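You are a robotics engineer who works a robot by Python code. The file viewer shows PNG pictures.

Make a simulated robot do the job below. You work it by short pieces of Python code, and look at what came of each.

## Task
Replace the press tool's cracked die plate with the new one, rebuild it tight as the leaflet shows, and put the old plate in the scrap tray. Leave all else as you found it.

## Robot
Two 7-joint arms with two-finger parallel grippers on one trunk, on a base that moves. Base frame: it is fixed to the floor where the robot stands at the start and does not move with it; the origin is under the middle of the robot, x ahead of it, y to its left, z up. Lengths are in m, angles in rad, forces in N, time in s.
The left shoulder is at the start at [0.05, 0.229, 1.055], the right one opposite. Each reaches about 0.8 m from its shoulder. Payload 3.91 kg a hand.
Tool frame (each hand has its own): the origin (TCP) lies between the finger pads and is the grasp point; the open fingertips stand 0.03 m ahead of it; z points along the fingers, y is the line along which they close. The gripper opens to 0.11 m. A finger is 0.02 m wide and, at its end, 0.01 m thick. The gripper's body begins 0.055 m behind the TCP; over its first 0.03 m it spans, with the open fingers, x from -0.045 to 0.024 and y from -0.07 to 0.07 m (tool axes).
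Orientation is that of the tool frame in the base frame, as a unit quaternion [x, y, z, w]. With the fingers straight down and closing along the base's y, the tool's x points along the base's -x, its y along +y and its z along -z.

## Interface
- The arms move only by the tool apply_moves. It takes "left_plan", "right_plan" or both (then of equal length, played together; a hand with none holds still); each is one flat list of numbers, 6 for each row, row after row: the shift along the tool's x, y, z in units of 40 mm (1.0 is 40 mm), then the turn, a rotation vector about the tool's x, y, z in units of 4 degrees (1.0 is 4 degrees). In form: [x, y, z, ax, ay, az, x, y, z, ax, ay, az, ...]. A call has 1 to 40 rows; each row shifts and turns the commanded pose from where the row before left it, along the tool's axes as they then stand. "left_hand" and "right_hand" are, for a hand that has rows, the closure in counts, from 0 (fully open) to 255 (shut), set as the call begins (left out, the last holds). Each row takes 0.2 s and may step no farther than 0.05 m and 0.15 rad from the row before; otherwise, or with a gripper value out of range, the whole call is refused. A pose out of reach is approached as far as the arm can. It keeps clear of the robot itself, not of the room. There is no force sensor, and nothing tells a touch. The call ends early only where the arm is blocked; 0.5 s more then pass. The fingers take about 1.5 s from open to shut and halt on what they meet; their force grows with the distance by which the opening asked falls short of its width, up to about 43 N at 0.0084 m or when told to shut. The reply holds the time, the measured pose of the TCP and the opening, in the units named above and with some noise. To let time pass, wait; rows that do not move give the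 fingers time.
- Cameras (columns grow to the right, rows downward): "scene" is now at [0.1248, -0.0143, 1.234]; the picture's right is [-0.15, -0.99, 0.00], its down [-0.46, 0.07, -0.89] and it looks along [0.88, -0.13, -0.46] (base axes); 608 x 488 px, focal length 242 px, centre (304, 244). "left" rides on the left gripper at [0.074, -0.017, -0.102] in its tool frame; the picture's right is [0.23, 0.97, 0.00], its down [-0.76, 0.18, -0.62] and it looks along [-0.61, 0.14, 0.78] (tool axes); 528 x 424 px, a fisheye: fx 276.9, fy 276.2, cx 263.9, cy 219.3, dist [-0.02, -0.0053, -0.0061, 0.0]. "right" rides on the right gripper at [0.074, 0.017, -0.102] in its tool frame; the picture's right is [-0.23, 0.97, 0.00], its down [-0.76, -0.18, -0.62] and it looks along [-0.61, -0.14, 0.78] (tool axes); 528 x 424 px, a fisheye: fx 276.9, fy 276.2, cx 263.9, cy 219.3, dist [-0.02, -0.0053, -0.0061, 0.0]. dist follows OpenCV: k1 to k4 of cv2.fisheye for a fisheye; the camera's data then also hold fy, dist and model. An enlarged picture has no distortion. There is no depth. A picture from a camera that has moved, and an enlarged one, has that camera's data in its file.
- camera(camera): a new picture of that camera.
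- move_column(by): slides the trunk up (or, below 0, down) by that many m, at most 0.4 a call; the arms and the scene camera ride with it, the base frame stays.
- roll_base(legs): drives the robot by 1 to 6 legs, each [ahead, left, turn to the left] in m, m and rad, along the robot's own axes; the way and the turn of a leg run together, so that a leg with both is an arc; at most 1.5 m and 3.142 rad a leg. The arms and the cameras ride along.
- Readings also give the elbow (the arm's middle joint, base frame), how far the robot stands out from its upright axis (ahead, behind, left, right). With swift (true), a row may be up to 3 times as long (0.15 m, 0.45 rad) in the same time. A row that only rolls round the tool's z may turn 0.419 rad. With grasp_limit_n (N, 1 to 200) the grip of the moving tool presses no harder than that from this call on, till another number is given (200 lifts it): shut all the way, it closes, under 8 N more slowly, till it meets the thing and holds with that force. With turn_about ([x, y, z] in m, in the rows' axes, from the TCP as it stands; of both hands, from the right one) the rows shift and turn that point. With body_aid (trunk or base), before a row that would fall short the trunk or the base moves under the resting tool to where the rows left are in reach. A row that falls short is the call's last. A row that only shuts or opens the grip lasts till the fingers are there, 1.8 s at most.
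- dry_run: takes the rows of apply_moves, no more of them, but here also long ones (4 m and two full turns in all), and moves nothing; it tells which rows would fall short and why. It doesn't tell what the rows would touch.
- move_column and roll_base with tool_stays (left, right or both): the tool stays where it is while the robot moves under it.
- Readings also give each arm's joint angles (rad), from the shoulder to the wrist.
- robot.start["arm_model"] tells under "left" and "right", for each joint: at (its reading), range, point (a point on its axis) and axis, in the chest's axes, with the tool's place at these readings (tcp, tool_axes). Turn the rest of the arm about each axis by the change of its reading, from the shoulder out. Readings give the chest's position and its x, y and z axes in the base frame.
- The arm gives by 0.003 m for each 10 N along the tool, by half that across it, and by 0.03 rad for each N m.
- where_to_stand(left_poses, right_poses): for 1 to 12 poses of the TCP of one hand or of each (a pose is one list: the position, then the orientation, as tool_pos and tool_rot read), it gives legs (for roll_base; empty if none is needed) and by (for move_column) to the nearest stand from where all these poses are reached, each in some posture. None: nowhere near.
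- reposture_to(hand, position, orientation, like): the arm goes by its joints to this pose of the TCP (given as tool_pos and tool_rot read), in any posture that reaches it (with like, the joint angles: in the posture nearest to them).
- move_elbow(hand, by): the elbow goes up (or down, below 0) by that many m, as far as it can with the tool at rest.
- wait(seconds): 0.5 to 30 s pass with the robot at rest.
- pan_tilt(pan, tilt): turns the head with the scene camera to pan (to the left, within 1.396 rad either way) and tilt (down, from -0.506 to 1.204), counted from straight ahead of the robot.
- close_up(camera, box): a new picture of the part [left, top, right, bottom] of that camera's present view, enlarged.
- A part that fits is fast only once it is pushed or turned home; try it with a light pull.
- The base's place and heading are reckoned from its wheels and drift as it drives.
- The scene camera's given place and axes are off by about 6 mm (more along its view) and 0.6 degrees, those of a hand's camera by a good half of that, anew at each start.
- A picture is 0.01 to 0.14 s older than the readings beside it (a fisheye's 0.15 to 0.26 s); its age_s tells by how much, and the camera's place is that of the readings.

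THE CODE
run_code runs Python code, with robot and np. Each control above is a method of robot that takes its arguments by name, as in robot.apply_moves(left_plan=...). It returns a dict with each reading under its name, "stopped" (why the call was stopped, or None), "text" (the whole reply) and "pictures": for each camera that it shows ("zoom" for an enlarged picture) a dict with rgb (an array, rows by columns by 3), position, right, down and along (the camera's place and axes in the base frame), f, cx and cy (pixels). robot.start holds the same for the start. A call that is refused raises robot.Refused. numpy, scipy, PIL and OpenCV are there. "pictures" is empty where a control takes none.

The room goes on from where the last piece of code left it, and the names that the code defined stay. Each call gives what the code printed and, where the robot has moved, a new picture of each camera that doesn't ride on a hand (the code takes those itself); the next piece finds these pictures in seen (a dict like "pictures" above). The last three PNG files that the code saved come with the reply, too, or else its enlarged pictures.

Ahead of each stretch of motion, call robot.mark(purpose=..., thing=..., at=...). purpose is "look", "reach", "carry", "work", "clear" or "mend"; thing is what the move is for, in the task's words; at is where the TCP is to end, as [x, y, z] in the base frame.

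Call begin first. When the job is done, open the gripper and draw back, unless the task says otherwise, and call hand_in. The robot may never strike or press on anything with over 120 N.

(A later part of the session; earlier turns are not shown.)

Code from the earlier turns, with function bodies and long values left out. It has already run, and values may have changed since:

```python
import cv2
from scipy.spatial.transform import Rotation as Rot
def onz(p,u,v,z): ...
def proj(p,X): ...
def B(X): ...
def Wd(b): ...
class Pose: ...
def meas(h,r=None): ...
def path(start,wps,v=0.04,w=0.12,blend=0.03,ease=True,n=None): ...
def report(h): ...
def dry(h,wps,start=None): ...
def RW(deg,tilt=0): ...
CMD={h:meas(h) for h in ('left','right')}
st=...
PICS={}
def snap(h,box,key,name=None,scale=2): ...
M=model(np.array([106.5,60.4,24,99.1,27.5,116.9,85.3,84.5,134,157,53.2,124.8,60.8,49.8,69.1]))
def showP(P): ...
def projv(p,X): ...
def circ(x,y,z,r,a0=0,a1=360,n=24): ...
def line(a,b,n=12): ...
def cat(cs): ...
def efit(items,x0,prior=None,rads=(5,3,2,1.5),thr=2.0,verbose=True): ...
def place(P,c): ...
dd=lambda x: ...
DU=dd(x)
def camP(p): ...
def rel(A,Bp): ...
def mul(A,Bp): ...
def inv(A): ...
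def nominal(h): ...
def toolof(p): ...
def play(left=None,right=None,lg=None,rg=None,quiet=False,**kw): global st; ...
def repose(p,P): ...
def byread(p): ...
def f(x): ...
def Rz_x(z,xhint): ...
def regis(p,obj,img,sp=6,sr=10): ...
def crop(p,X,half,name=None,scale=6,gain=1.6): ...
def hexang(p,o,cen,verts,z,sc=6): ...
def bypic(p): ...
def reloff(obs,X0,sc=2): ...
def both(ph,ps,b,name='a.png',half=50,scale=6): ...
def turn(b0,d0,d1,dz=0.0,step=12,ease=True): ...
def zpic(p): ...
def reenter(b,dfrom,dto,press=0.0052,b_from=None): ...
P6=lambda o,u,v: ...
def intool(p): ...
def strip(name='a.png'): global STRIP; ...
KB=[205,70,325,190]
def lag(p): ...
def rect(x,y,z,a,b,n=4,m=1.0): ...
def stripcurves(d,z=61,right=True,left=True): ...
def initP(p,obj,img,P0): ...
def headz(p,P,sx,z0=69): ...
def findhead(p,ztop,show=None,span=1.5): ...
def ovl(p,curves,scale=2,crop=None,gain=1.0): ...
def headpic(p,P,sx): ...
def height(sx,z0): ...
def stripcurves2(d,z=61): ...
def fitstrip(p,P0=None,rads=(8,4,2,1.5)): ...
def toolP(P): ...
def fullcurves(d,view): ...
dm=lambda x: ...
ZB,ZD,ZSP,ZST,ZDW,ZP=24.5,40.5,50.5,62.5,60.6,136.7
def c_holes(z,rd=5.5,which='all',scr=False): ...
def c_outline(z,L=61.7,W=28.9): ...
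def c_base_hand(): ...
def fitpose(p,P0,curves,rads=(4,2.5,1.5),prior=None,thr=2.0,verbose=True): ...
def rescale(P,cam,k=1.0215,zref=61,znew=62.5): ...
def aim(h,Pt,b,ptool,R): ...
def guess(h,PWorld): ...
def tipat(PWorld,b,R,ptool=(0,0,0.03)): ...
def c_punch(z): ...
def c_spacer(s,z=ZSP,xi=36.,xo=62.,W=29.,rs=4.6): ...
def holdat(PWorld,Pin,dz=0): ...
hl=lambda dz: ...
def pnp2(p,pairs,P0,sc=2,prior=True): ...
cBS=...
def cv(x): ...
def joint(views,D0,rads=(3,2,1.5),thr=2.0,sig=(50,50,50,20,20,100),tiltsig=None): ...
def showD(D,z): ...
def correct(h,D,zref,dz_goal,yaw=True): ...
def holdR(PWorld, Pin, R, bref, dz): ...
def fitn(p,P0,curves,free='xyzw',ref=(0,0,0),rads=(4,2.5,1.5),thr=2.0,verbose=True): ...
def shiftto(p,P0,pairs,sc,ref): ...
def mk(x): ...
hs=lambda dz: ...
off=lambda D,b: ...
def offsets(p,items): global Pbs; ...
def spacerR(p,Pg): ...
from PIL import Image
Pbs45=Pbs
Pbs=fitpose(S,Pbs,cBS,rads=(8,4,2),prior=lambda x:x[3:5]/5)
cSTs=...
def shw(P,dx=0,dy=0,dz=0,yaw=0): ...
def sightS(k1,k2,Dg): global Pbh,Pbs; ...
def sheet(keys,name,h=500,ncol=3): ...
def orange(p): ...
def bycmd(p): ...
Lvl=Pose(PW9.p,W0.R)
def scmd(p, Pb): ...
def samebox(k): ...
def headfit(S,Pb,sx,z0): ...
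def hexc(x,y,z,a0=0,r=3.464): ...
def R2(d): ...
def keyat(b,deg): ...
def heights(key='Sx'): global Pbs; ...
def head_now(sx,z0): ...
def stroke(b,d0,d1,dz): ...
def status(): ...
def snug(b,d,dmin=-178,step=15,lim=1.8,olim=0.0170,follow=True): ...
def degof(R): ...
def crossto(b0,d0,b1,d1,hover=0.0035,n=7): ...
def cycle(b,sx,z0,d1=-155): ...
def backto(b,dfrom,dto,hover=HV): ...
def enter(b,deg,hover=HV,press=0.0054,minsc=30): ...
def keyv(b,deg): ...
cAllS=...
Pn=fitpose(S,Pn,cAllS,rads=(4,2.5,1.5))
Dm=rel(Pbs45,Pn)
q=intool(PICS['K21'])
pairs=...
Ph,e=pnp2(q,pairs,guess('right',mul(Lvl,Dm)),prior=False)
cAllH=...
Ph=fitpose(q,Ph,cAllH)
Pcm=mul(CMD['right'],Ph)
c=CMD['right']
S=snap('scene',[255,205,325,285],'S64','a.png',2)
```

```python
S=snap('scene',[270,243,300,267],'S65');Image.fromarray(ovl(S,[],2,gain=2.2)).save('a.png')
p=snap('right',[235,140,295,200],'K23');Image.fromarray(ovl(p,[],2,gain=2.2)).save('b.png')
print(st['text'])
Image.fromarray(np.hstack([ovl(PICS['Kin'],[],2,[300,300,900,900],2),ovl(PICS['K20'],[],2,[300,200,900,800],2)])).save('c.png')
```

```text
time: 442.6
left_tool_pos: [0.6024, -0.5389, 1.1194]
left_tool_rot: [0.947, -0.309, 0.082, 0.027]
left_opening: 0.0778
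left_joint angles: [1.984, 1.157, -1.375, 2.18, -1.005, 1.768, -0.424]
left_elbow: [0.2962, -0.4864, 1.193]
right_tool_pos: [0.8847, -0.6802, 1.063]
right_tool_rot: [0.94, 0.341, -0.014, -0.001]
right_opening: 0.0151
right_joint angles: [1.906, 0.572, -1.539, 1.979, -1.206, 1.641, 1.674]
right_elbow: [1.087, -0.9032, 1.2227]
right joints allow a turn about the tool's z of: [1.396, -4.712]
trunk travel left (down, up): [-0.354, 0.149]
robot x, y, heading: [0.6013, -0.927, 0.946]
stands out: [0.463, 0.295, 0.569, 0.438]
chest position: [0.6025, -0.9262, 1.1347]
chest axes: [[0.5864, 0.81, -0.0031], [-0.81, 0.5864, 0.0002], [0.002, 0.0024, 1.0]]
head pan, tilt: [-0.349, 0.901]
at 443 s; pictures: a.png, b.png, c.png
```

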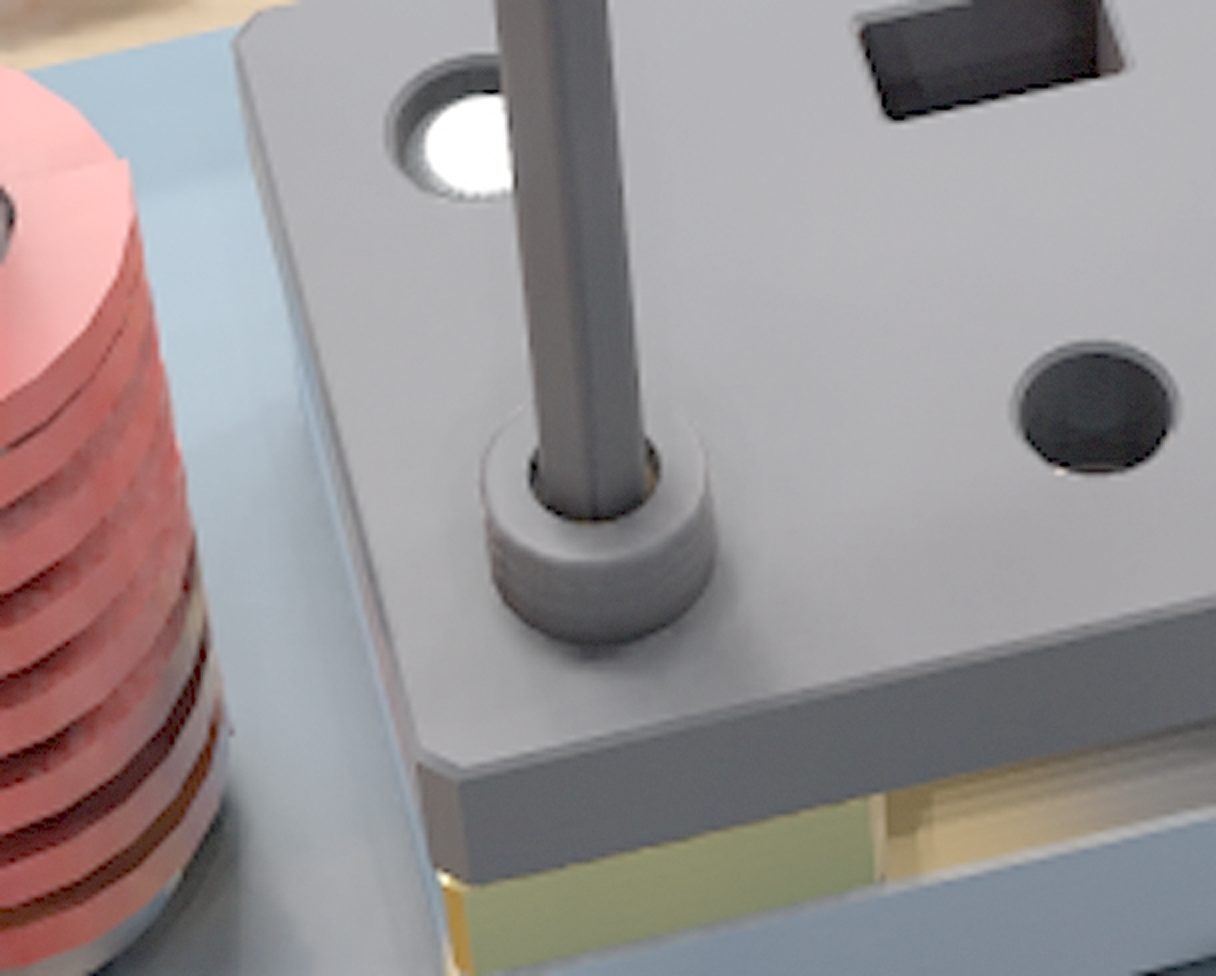

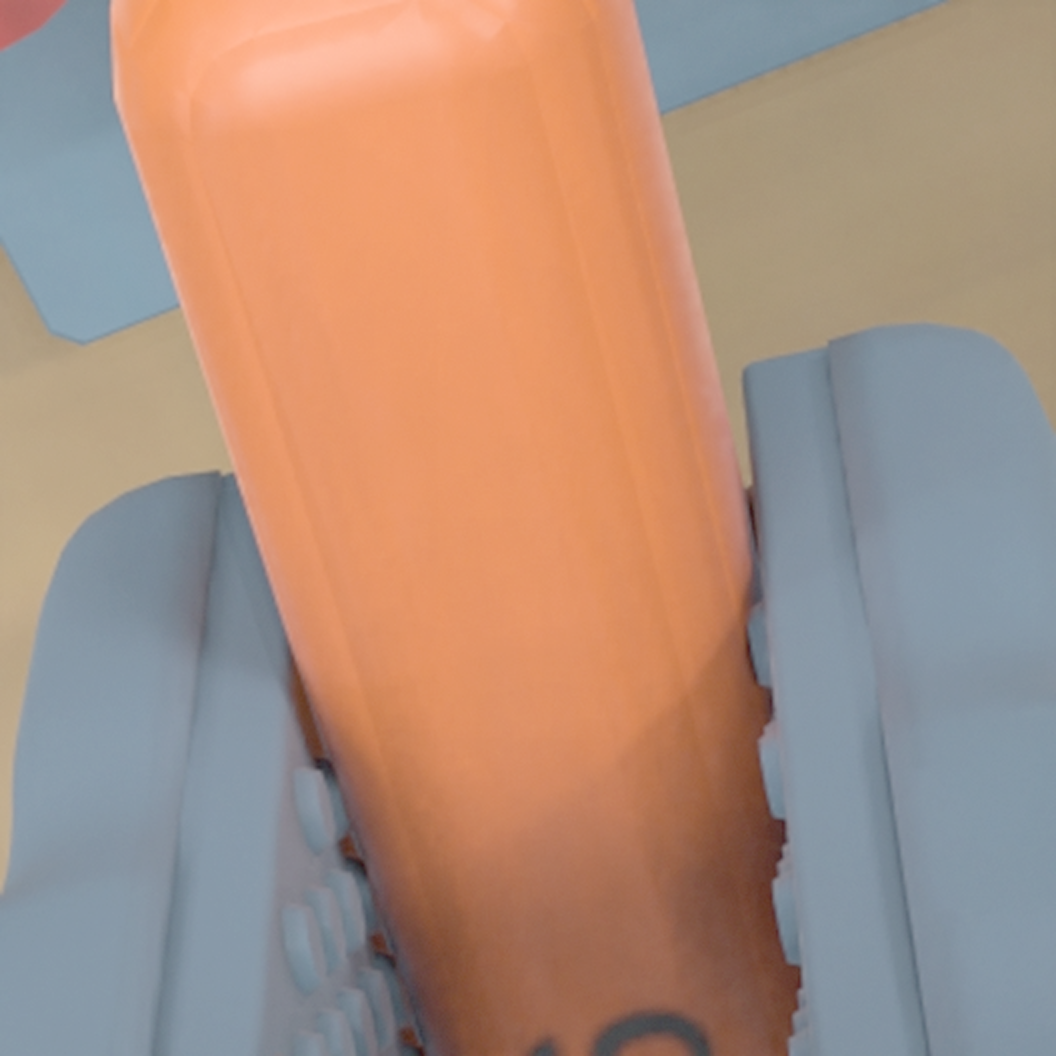

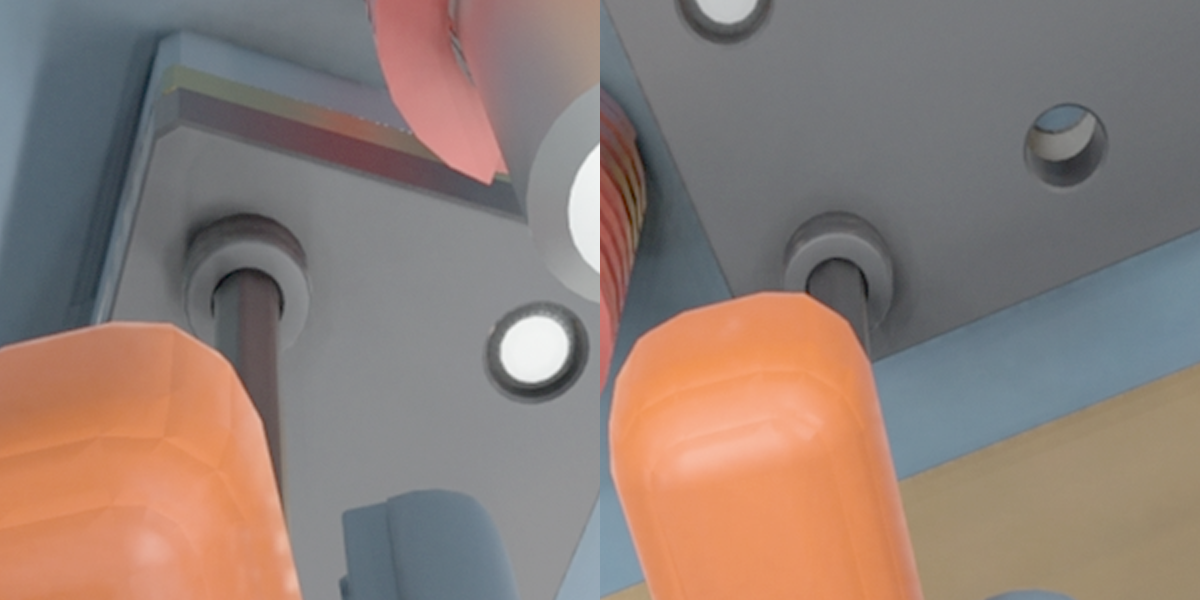

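```python
q=intool(PICS['K22'])
Ph=fitpose(q,Ph,cAllH);hd=(Ph.p+Ph.R.apply([-0.049,-0.016,0.0705]))*1000;axs=Ph.R.apply([0,0,-1]);print(hd,axs)
for z in (10,12,14,16):
    X=onz(q,489/2,815/2,z/1000)*1000;A=hd+axs*(z-hd[2])/axs[2];print(z,np.round(X,1),'axis there',np.round(A,1),'len',np.linalg.norm(X-hd))
# label in the scene picture
Sc=repose(PICS['S62'],rel(Pn,camP(PICS['S62'])))
for z in (200,202,204,206): print(z,np.round(onz(Sc,363/2,283/2,z/1000)*1000-[-49,-16,0],1))
```

```text
edges 178 of 194 median px 0.25
[ -3.4205  -0.9359 145.7218] [0.0189 0.0063 0.9998]
10 [-5.7 -0.1 10. ] axis there [-6.  -1.8 10. ] len 135.74444885112626
12 [-7.2 -0.3 12. ] axis there [-5.9 -1.8 12. ] len 133.7758159024078
14 [-8.6 -0.6 14. ] axis there [-5.9 -1.8 14. ] len 131.8242239546888
16 [-10.   -0.8  16. ] axis there [-5.9 -1.7 16. ] len 129.89044112866486
200 [  2.6   2.6 200. ]
202 [  2.3   0.3 202. ]
204 [  2.  -2. 204.]
206 [  1.6  -4.4 206. ]
at 443 s; pictures: none, as the robot has not moved
```

```python
cP=CMD['right'];piv=cP.p+cP.R.apply([-0.0058,-0.0017,0.023])
def about(P,deg,dz=0):
    Rz=Rot.from_euler('z',deg,degrees=True);return Pose(piv+Rz.apply(P.p-piv)+[0,0,dz],Rz*P.R)
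for a in (3,6,9):
    play(right=[about(cP,a-1.5),about(cP,a)],quiet=True)
    dz=(meas('right').p[2]-CMD['right'].p[2])*1000;print(a,round(dz,1),status(),st['time'])
    if dz>-6: break
S=snap('scene',[255,205,325,285],'S66','a.png',2)
```

```text
3 -9.7 (array([-0.02, -0.13,  0.68]), 0.015) 443.3
6 -3.4 (array([0.45, 0.32, 0.7 ]), 0.015) 444.4
at 444 s; pictures: scene, a.png
```

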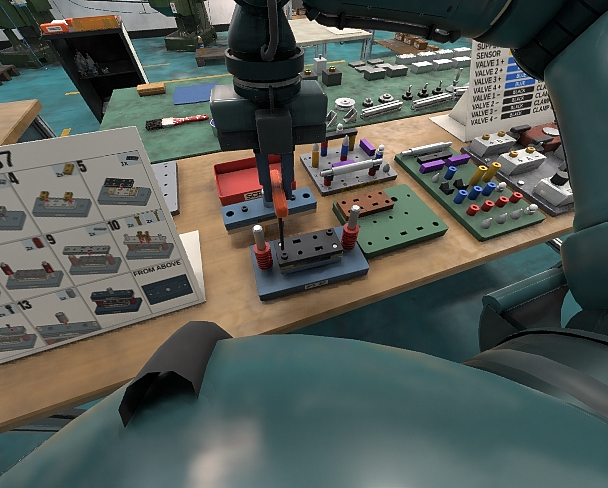

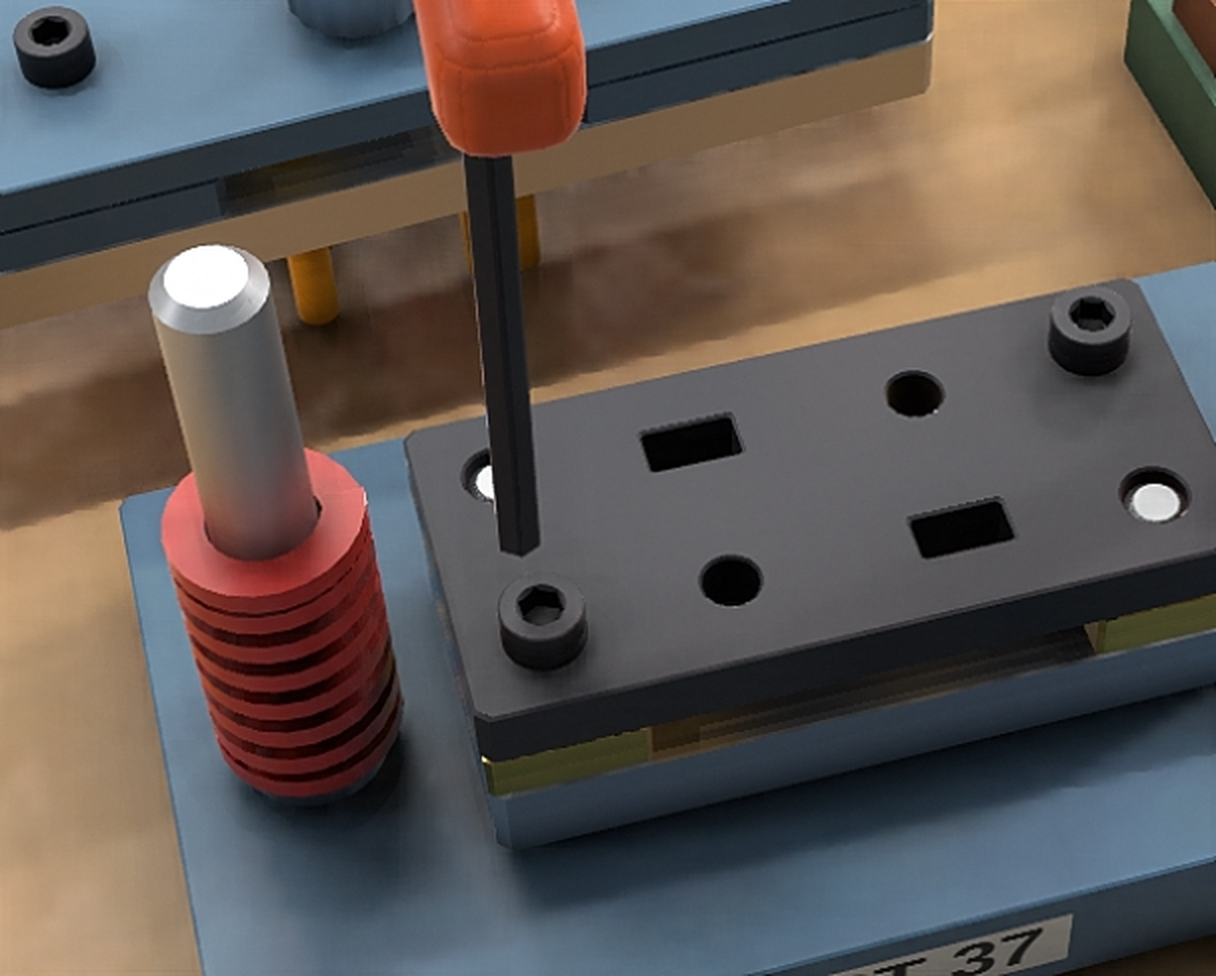

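```python
S=snap('scene',[240,205,380,317],'S67');Pn=fitpose(S,Pn,cAllS,rads=(8,4,2.5,1.5));Dm=rel(Pbs45,Pn);print('press moved',np.round(Dm.p*1000,1),np.round(np.degrees(Dm.R.as_euler('zyx')),2))
S=snap('scene',[260,210,360,290],'S68');print(headfit(S,Pn,1,70.5),headfit(S,Pn,-1,70.5))
Sp=repose(S,rel(Pn,camP(S)))
ims=[]
for sx in (1,-1):
    # top-down rectified view of each head
    g=np.linspace(-8,8,500);X,Y=np.meshgrid(g,-g);P3=np.c_[X.ravel()+sx*49,Y.ravel()+sx*16,np.full(X.size,70.0)]/1000
    uv=projv(Sp,P3)-0.5;im=cv2.remap((255*(S['rgb']/255.)**0.45).astype(np.uint8),uv[:,0].reshape(500,500).astype(np.float32),uv[:,1].reshape(500,500).astype(np.float32),cv2.INTER_CUBIC)
    for a in range(0,360,30): cv2.line(im,(int(250+150*np.cos(np.radians(a))),int(250-150*np.sin(np.radians(a)))),(int(250+175*np.cos(np.radians(a))),int(250-175*np.sin(np.radians(a)))),(255,255,0),1)
    ims.append(im)
Image.fromarray(np.hstack(ims)).save('a.png')
p=snap('right',KB,'K24');print('picture pose z - cmd',zpic(p)-CMD['right'].p[2]);Image.fromarray(ovl(p,[],2,gain=2)).save('b.png')
p=snap('right',[130,0,420,290],'K25');q=intool(p)
Tp=mul(camP(p),inv(nominal('right')));print(B(Tp.p),B(CMD['right'].p))
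Image.fromarray(ovl(q,[place(rel(Tp,Pcm),cat(cAllH))])).save('c.png')
```

```text
edges 197 of 201 median px 0.15
press moved [30.4 16.7  0. ] [-3.78  0.    0.07]
(array([70.46,  0.12]), np.int64(40)) (array([70.4 ,  0.12]), np.int64(39))
picture pose z - cmd -0.002690444527692737
[-0.0179  0.0136  1.0699] [-0.0174  0.0158  1.0726]
at 444 s; pictures: a.png, b.png, c.png
```

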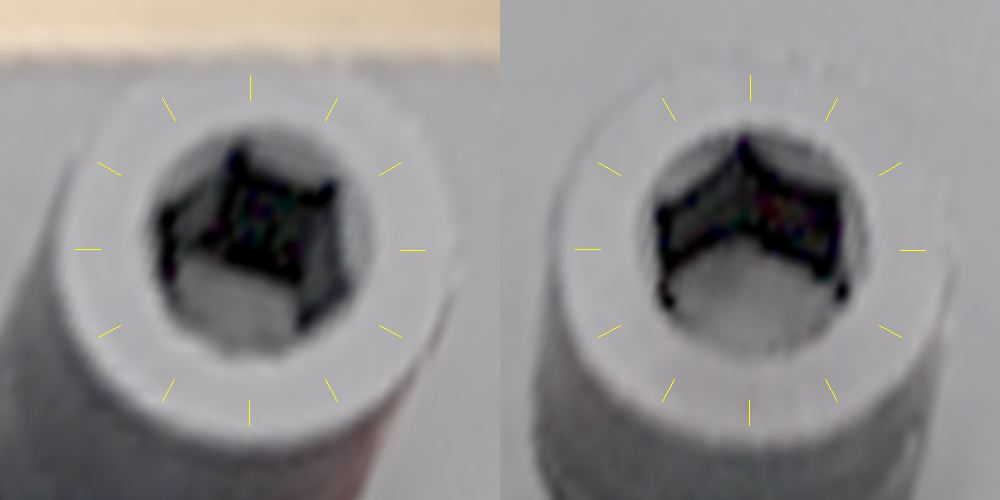

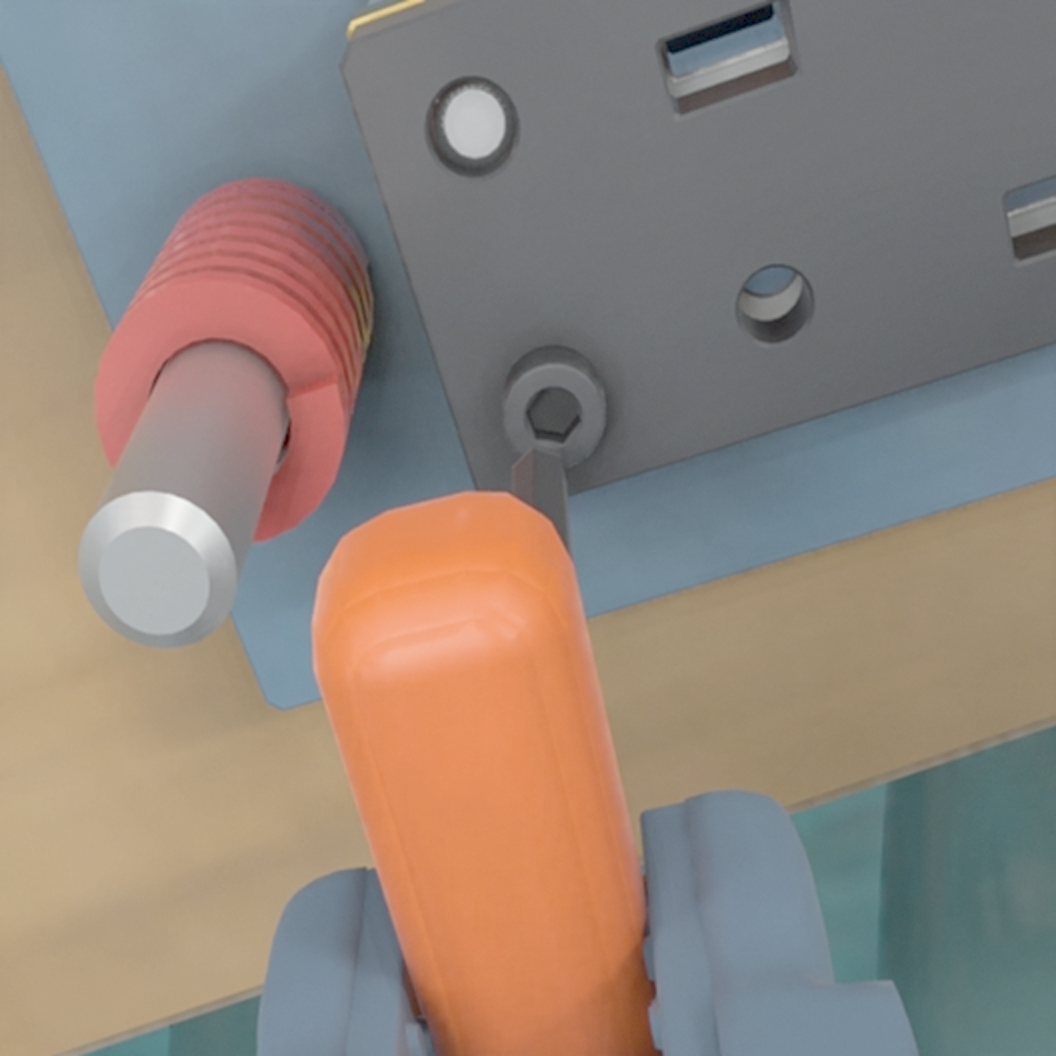

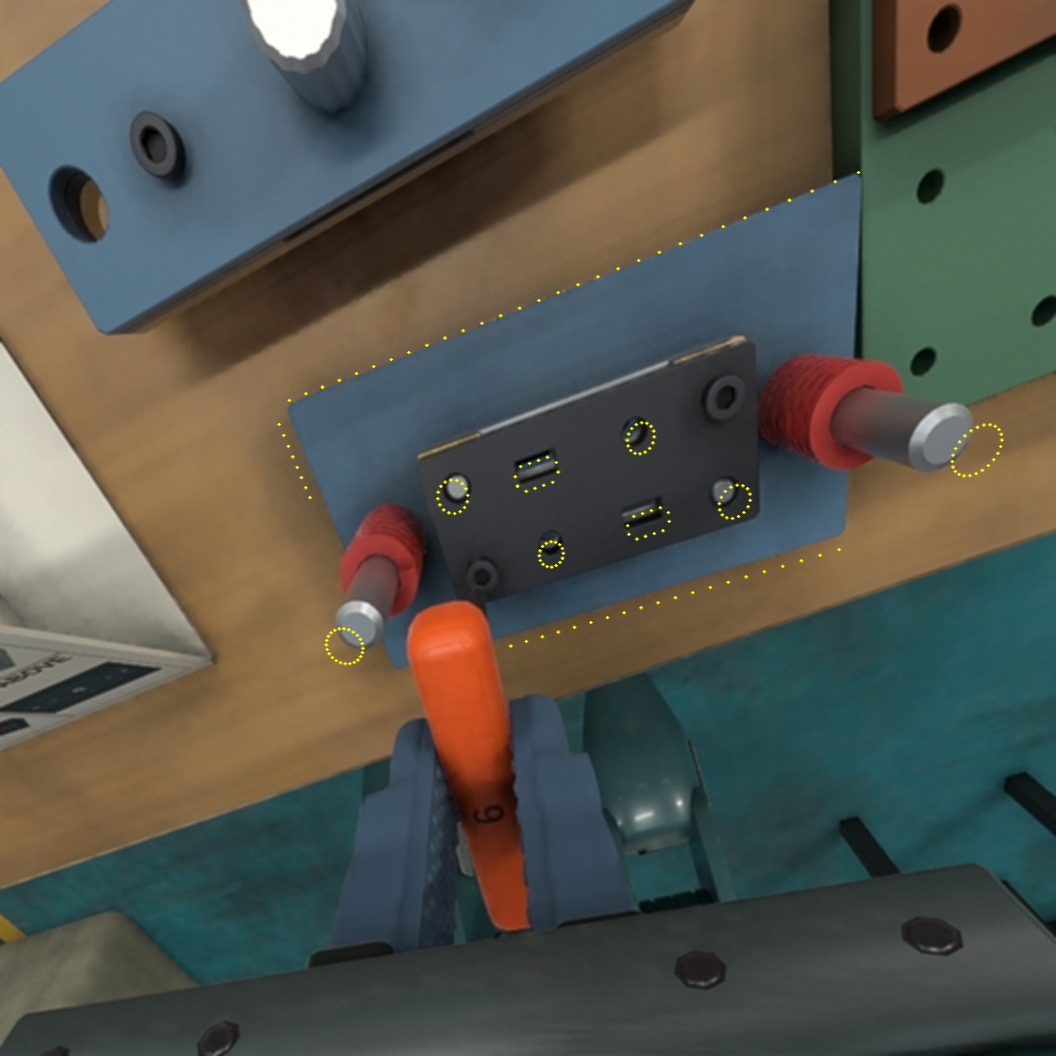

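```python
st=robot.wait(seconds=0.6);report('right')
p=snap('right',[130,0,420,290],'K25');q=intool(p)
best=None
for dz in (0,0.004,0.008,0.012):
    P=fitpose(q,rel(meas('right').up(dz),Pcm),cAllH,rads=(8,5,3,2,1.5),verbose=False);n=sum(e[2].sum() for e in efit.E);sc=(np.abs(efit.s.fun[:n])<2).sum()
    if best is None or sc>best[0]: best=(sc,P)
Ph=best[1];print(best[0],'press in reading frame',showP(mul(meas('right'),Ph)),'in command frame',showP(mul(CMD['right'],Ph)))
hd=(Ph.p+Ph.R.apply([-0.049,-0.016,0.0705]))*1000;print('head in tool',hd)
Image.fromarray(ovl(q,[place(Ph,cat(cAllH))])).save('c.png')
p=snap('right',KB,'K24');Image.fromarray(ovl(p,[],2,gain=2)).save('b.png')
S=snap('scene',[255,205,325,285],'S66','a.png',2)
```

```text
right at [-0.0161  0.0133  1.0689] err mm [ 1.3 -2.4 -3.7] rot err deg [0.4  0.43 0.7 ] open 0.015 q [1.901, 0.571, -1.517, 1.974, -1.208, 1.656, 1.583] t 445.0
124 press in reading frame [ 30.38  20.3  845.87] zyx [-3.95  0.27 -1.56] in command frame [ 30.29  21.49 849.79] zyx [-3.26 -0.08 -2.02]
head in tool [ -1.8799   0.0092 152.0396]
at 445 s; pictures: scene, c.png, b.png, a.png
```

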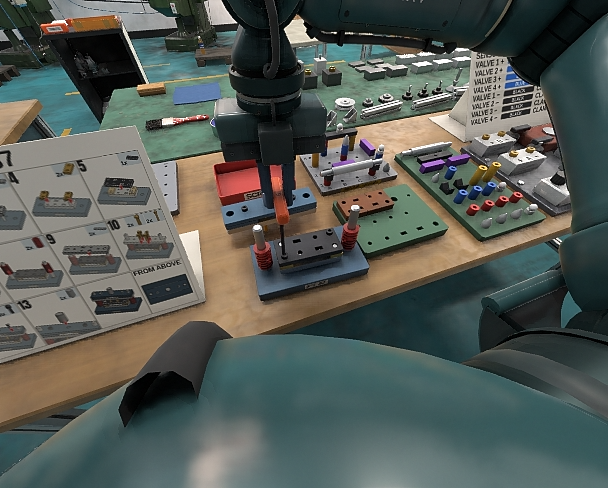

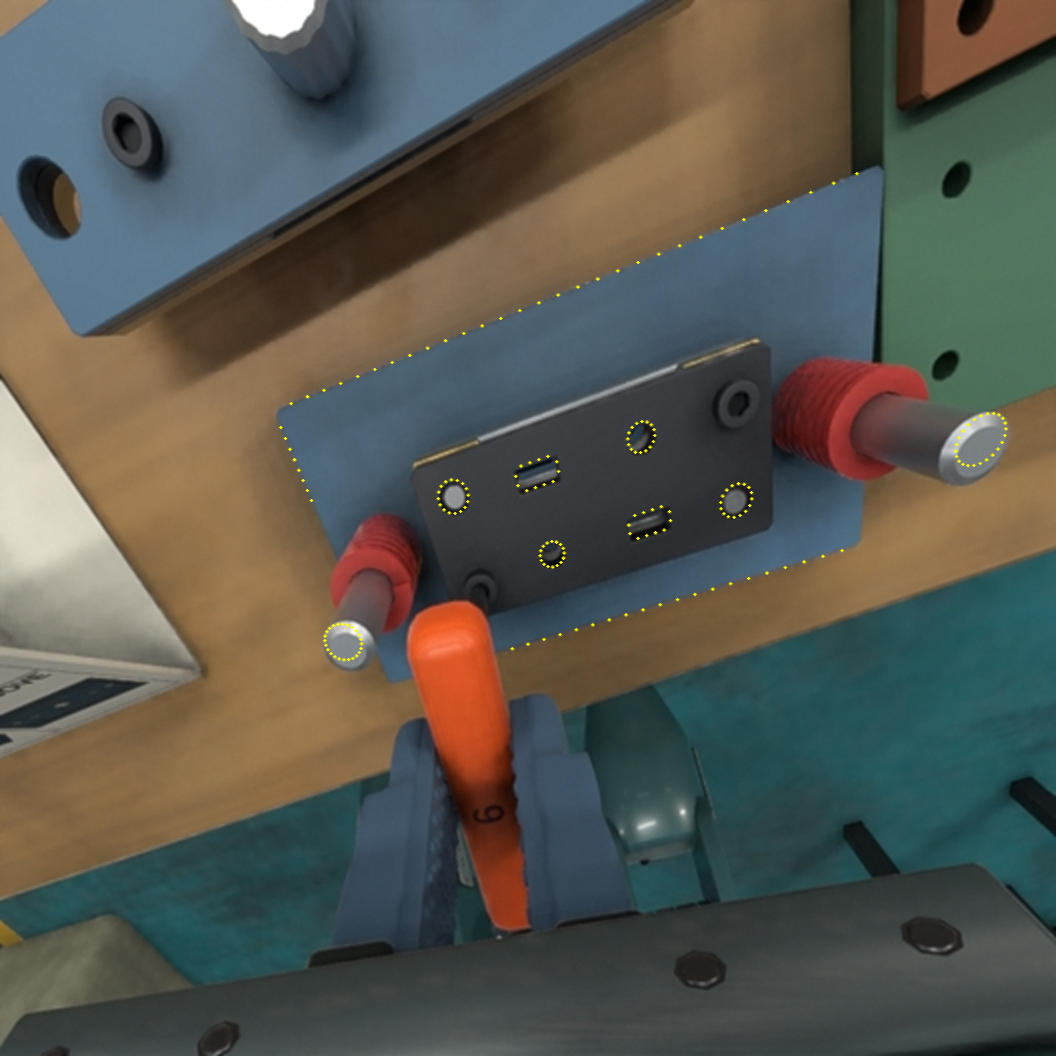

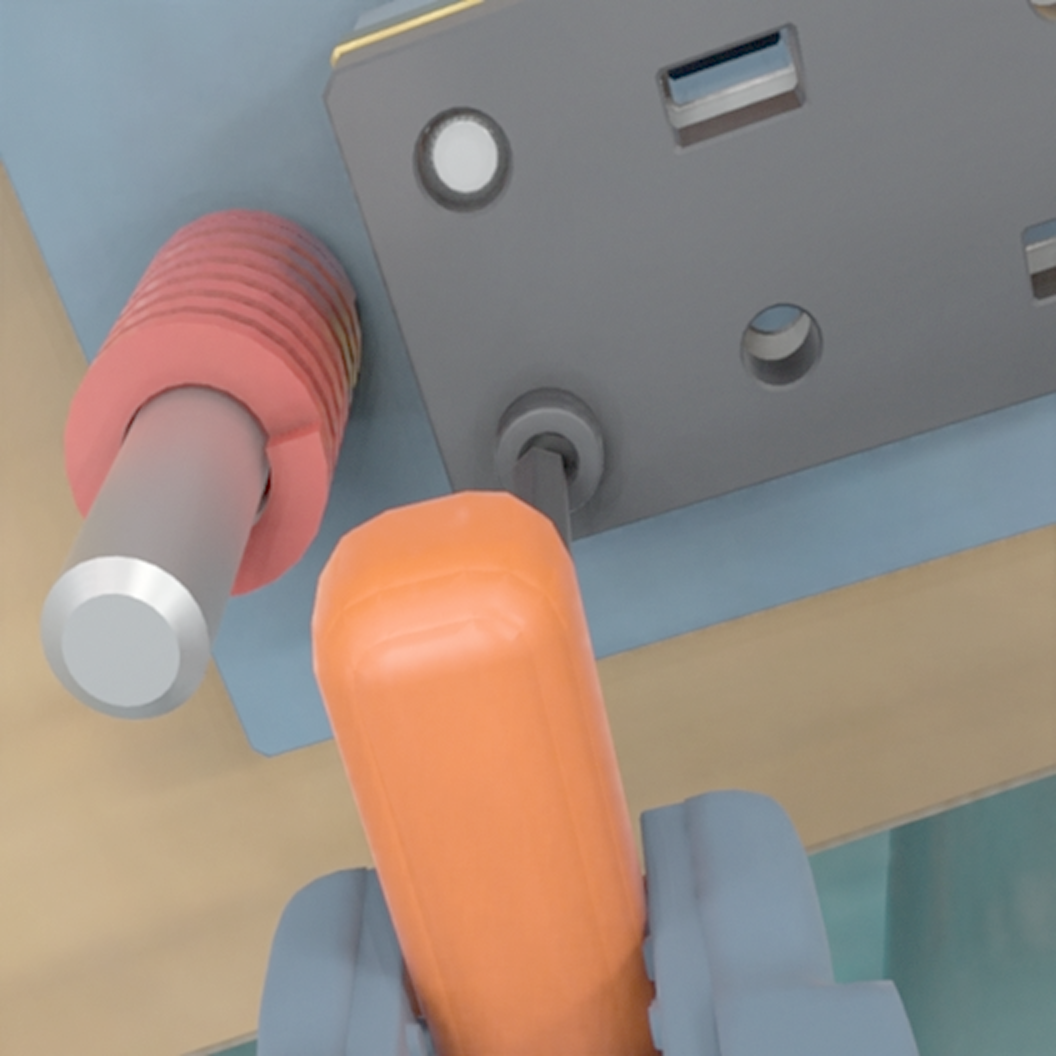

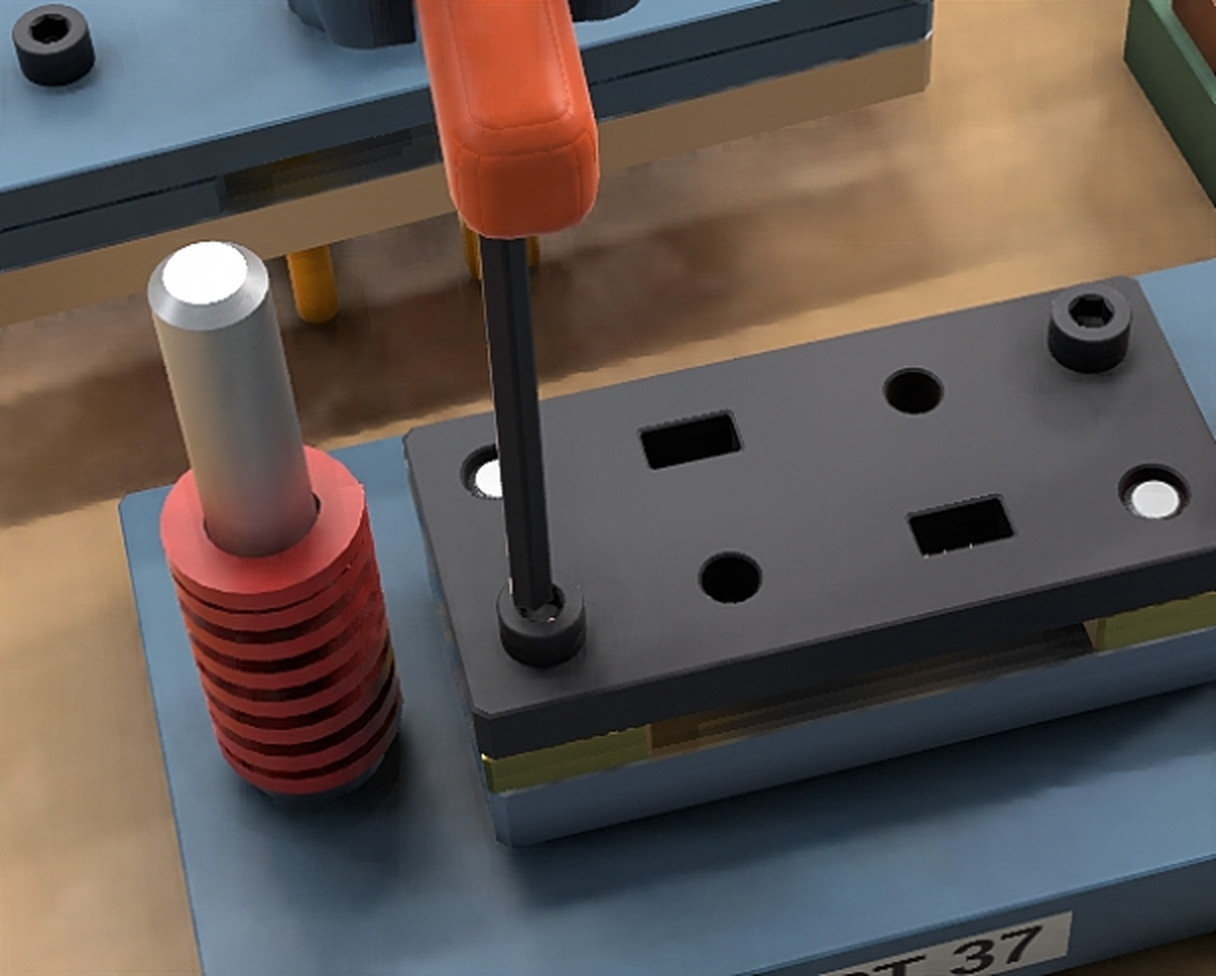

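```python
CMD['right']=Pose(CMD['right'].p,meas('right').R)
tipT=np.array([-4.0,-1.0,149.7])/1000
hole=np.array([0.3335,0.1155,0.8720])
goal=keyv(hole+[0,0,0.012],-90)
robot.mark(purpose='carry',thing='hex key back to its rack hole',at=[float(x) for x in keyv(hole-[0,0,0.02],-90).p])
c=CMD['right']
wps=[c.up(0.04),keyv([0.06,0.04,1.005],-93),keyv([0.15,0.065,1.005],-91),keyv([0.29,0.108,0.965],-90),keyv(hole+[0,0,0.05],-90),goal]
print(dry('right',wps))
ps=path(c,wps,v=0.035,blend=0.03)
play(right=ps+[ps[-1]]*3)
p=snap('right',KB,'K26');S=snap('scene',[385,170,435,210],'S69','a.png',2)
q=intool(p);u2,v2=proj(q,tipT);u2=int(u2*6);v2=int(v2*6);print(u2-400,v2-400)
Image.fromarray(ovl(q,[cat(hexc(*(tipT*1000)))],6,[u2-400,v2-400,u2+400,v2+400],2)).save('b.png')
```

```text
every row is in reach
right at [0.3362 0.1186 1.0319] err mm [ 1.7 -0.9 -1.8] rot err deg [-0.2  -0.1   0.31] open 0.015 q [1.915, 1.185, -1.759, 1.496, -1.456, 1.714, 0.319] t 448.8
1219 1043
at 449 s; pictures: scene, a.png, b.png
```

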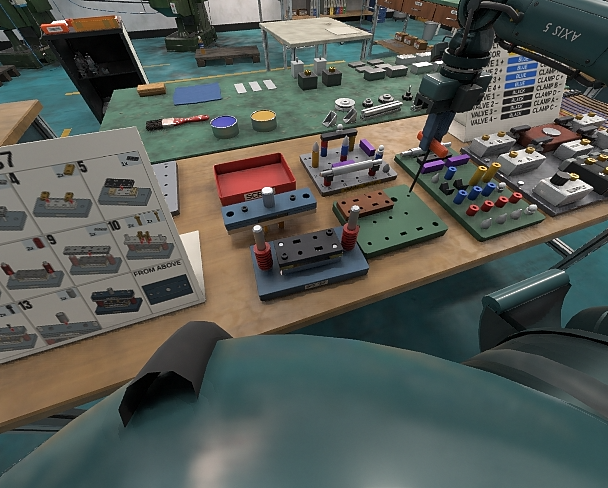

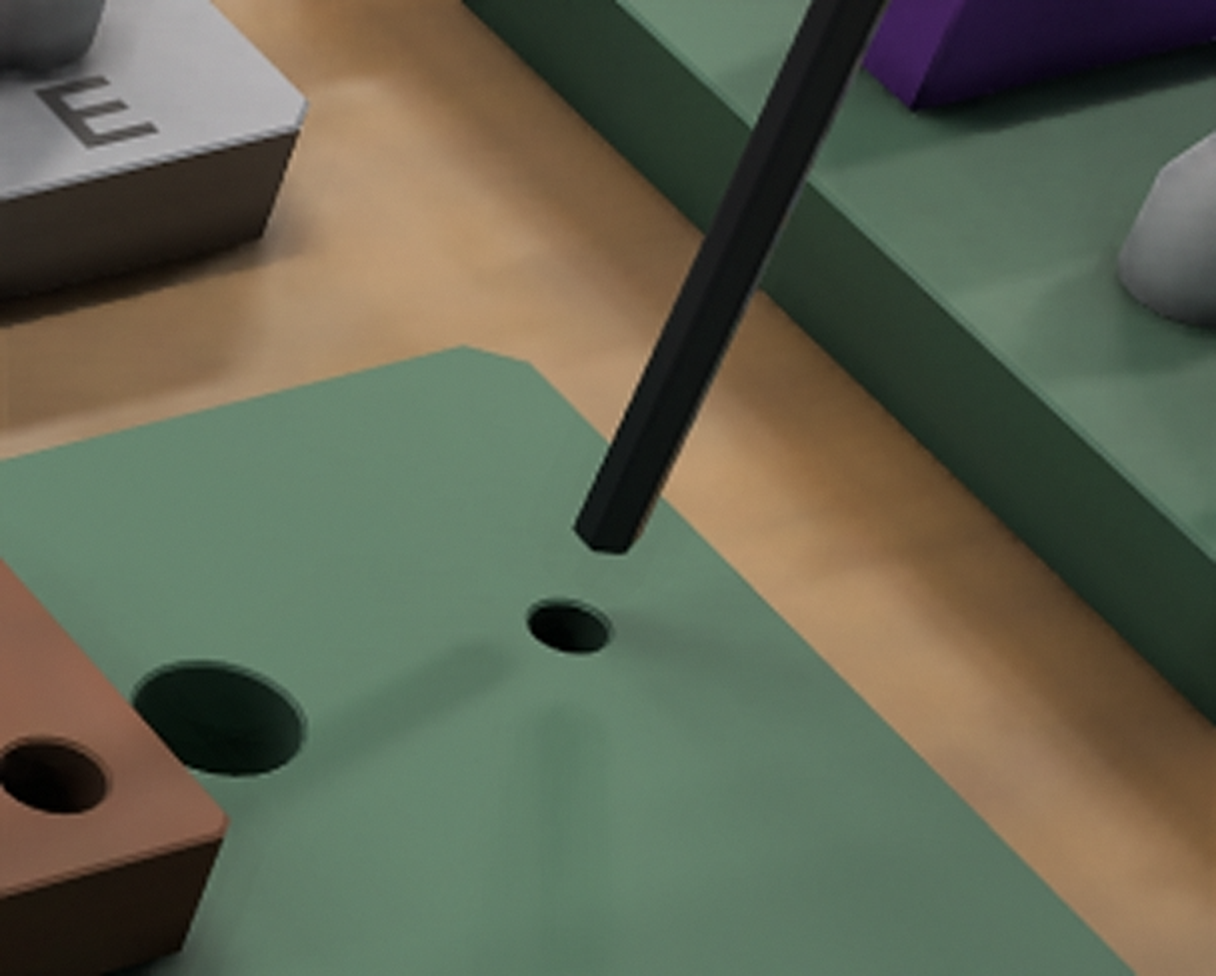

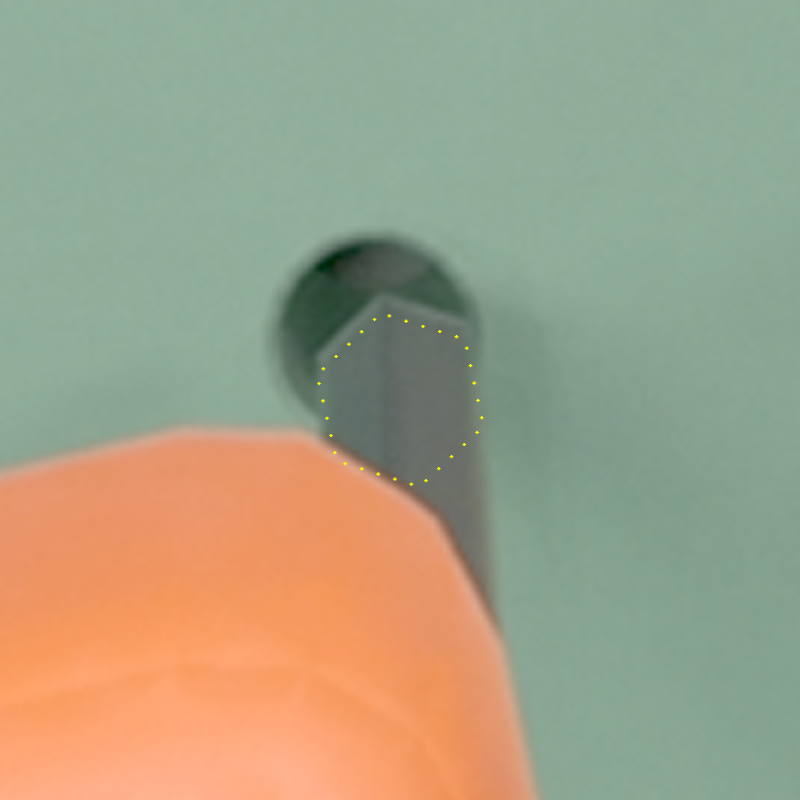

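```python
Hc=bycmd(PICS['K26']);Sc=scmd(PICS['S69'],Pbs45)
o=np.array([1219,1043])
d,res=reloff([(Hc,(o+(399,384))/3,(o+(375,335))/3),(Sc,(608,533),(570,626))],Wd(hole));print(d,res)
```

```text
[ -1.1777  -1.1364 -11.0084] [ 0.0497  0.0262 -0.0438 -0.0091]
at 449 s; pictures: none, as the robot has not moved
```

```python
c=CMD['right']
play(right=[shw(c,-0.8,-0.8,-3),shw(c,-1.2,-1.15,-7),shw(c,-1.2,-1.15,-11),shw(c,-1.2,-1.15,-16)],quiet=True)
L=(meas('right').p[2]-CMD['right'].p[2])*1000;print('lag',L)
if L<1.5:
    play(right=[shw(c,-1.2,-1.15,z) for z in (-22,-28,-31,-31.5)])
S=snap('scene',[375,130,465,202],'S70','a.png',2)
```

```text
lag -3.0000000000001137
right at [0.3356 0.1167 0.9985] err mm [ 2.3 -1.6 -3.7] rot err deg [-0.2  -0.1   0.31] open 0.015 q [1.855, 1.204, -1.772, 1.531, -1.475, 1.642, 0.33] t 450.9
at 451 s; pictures: scene, a.png
```

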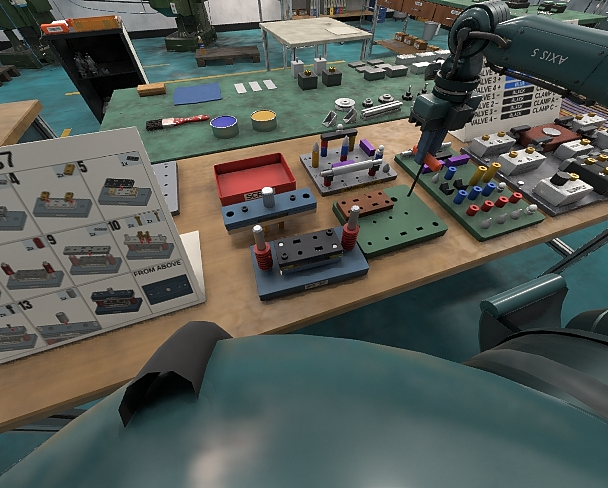

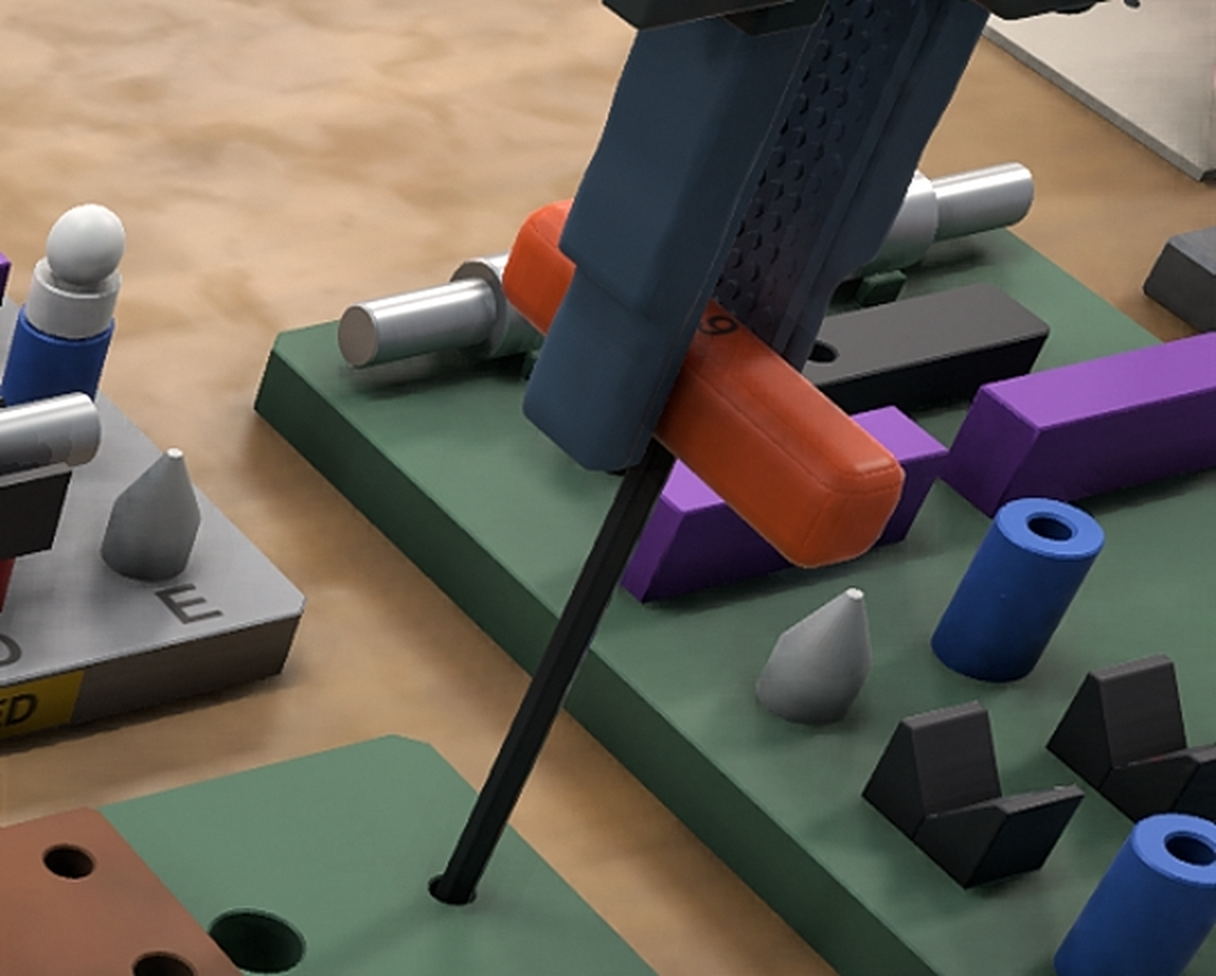

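```python
print(DU); print(M)
for k in ['R1','R2','R3','R4','R5','R6','R7','R8']:
    print(k,B(PICS[k]['cmd']['right'].p),B(np.array(PICS[k]['st']['right_tool_pos'])),PICS[k]['st']['right_opening'],round(PICS[k]['f']))
sheet(['R2','R3','R4','R5','R6','R7'],'a.png',h=620)
S=snap('scene',[205,165,335,269],'S71','b.png',2)
```

```text
{'Lt': np.float64(100.36454523333695), 'Wt': np.float64(27.54175145190631), 'zt': np.float64(117.00777945296596), 'xp': np.float64(84.33277399490595), 'zp': np.float64(135.05420581295698), 'rp': np.float64(5.3908564833202215), 'xs': np.float64(53.10760889214056), 'zsc': np.float64(124.73331322404344), 'rs': np.float64(6.741606982850229), 'Lb': np.float64(108.5460171471691), 'Wb': np.float64(60.71840833041379), 'hb': np.float64(23.612736132719746)}
{'bFLt': array([-0.1065, -0.0604,  0.024 ]), 'bFLb': array([-0.1065, -0.0604,  0.    ]), 'bFRt': array([ 0.1065, -0.0604,  0.024 ]), 'bFRb': array([ 0.1065, -0.0604,  0.    ]), 'tFL': array([-0.0991, -0.0275,  0.1169]), 'tFR': array([ 0.0991, -0.0275,  0.1169]), 'tBL': array([-0.0991,  0.0275,  0.1169]), 'tBR': array([0.0991, 0.0275, 0.1169]), 'hFL': array([-0.0991, -0.0275,  0.0853]), 'hFR': array([ 0.0991, -0.0275,  0.0853]), 'pL': array([-0.0845,  0.    ,  0.134 ]), 'pR': array([0.0845, 0.    , 0.134 ]), 'sh': array([0.   , 0.   , 0.157]), 'sL': array([-0.0532,  0.    ,  0.1248]), 'sR': array([0.0532, 0.    , 0.1248]), 'dFL': array([-0.06 , -0.029,  0.024]), 'dFR': array([ 0.06 , -0.029,  0.024]), 'stFL': array([-0.06  , -0.029 ,  0.0608]), 'stFR': array([ 0.06  , -0.029 ,  0.0608]), 'sbFL': array([-0.06  , -0.029 ,  0.0498]), 'sbFR': array([ 0.06  , -0.029 ,  0.0498]), 'ls': array([-0.048 , -0.016 ,  0.0691]), 'dw': array([ 0.048 , -0.016 ,  0.0608]), 'bBLt': array([-0.1065,  0.0604,  0.024 ]),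 'bBRt': array([0.1065, 0.0604, 0.024 ])}
R1 [0.   0.   1.09] [-0.0003 -0.0003  1.0903] 0.11 369
R2 [0.0018 0.0067 0.969 ] [0.0024 0.0041 0.9704] 0.0802 292
R3 [0.0008 0.0076 0.968 ] [0.0019 0.0069 0.9683] 0.0562 292
R4 [0.0008 0.0076 0.983 ] [0.0009 0.0072 0.9741] 0.0562 292
R5 [0.0008 0.0076 1.008 ] [0.0018 0.0072 1.0063] 0.0562 292
R6 [0.0008 0.0076 1.043 ] [-0.0004  0.0068  1.0425] 0.0562 292
R7 [-0.0092  0.1576  0.908 ] [-0.01    0.1574  0.9127] 0.0562 292
R8 [-0.0092  0.1576  0.911 ] [-0.0086  0.1561  0.91  ] 0.0749 292
at 451 s; pictures: a.png, b.png
```

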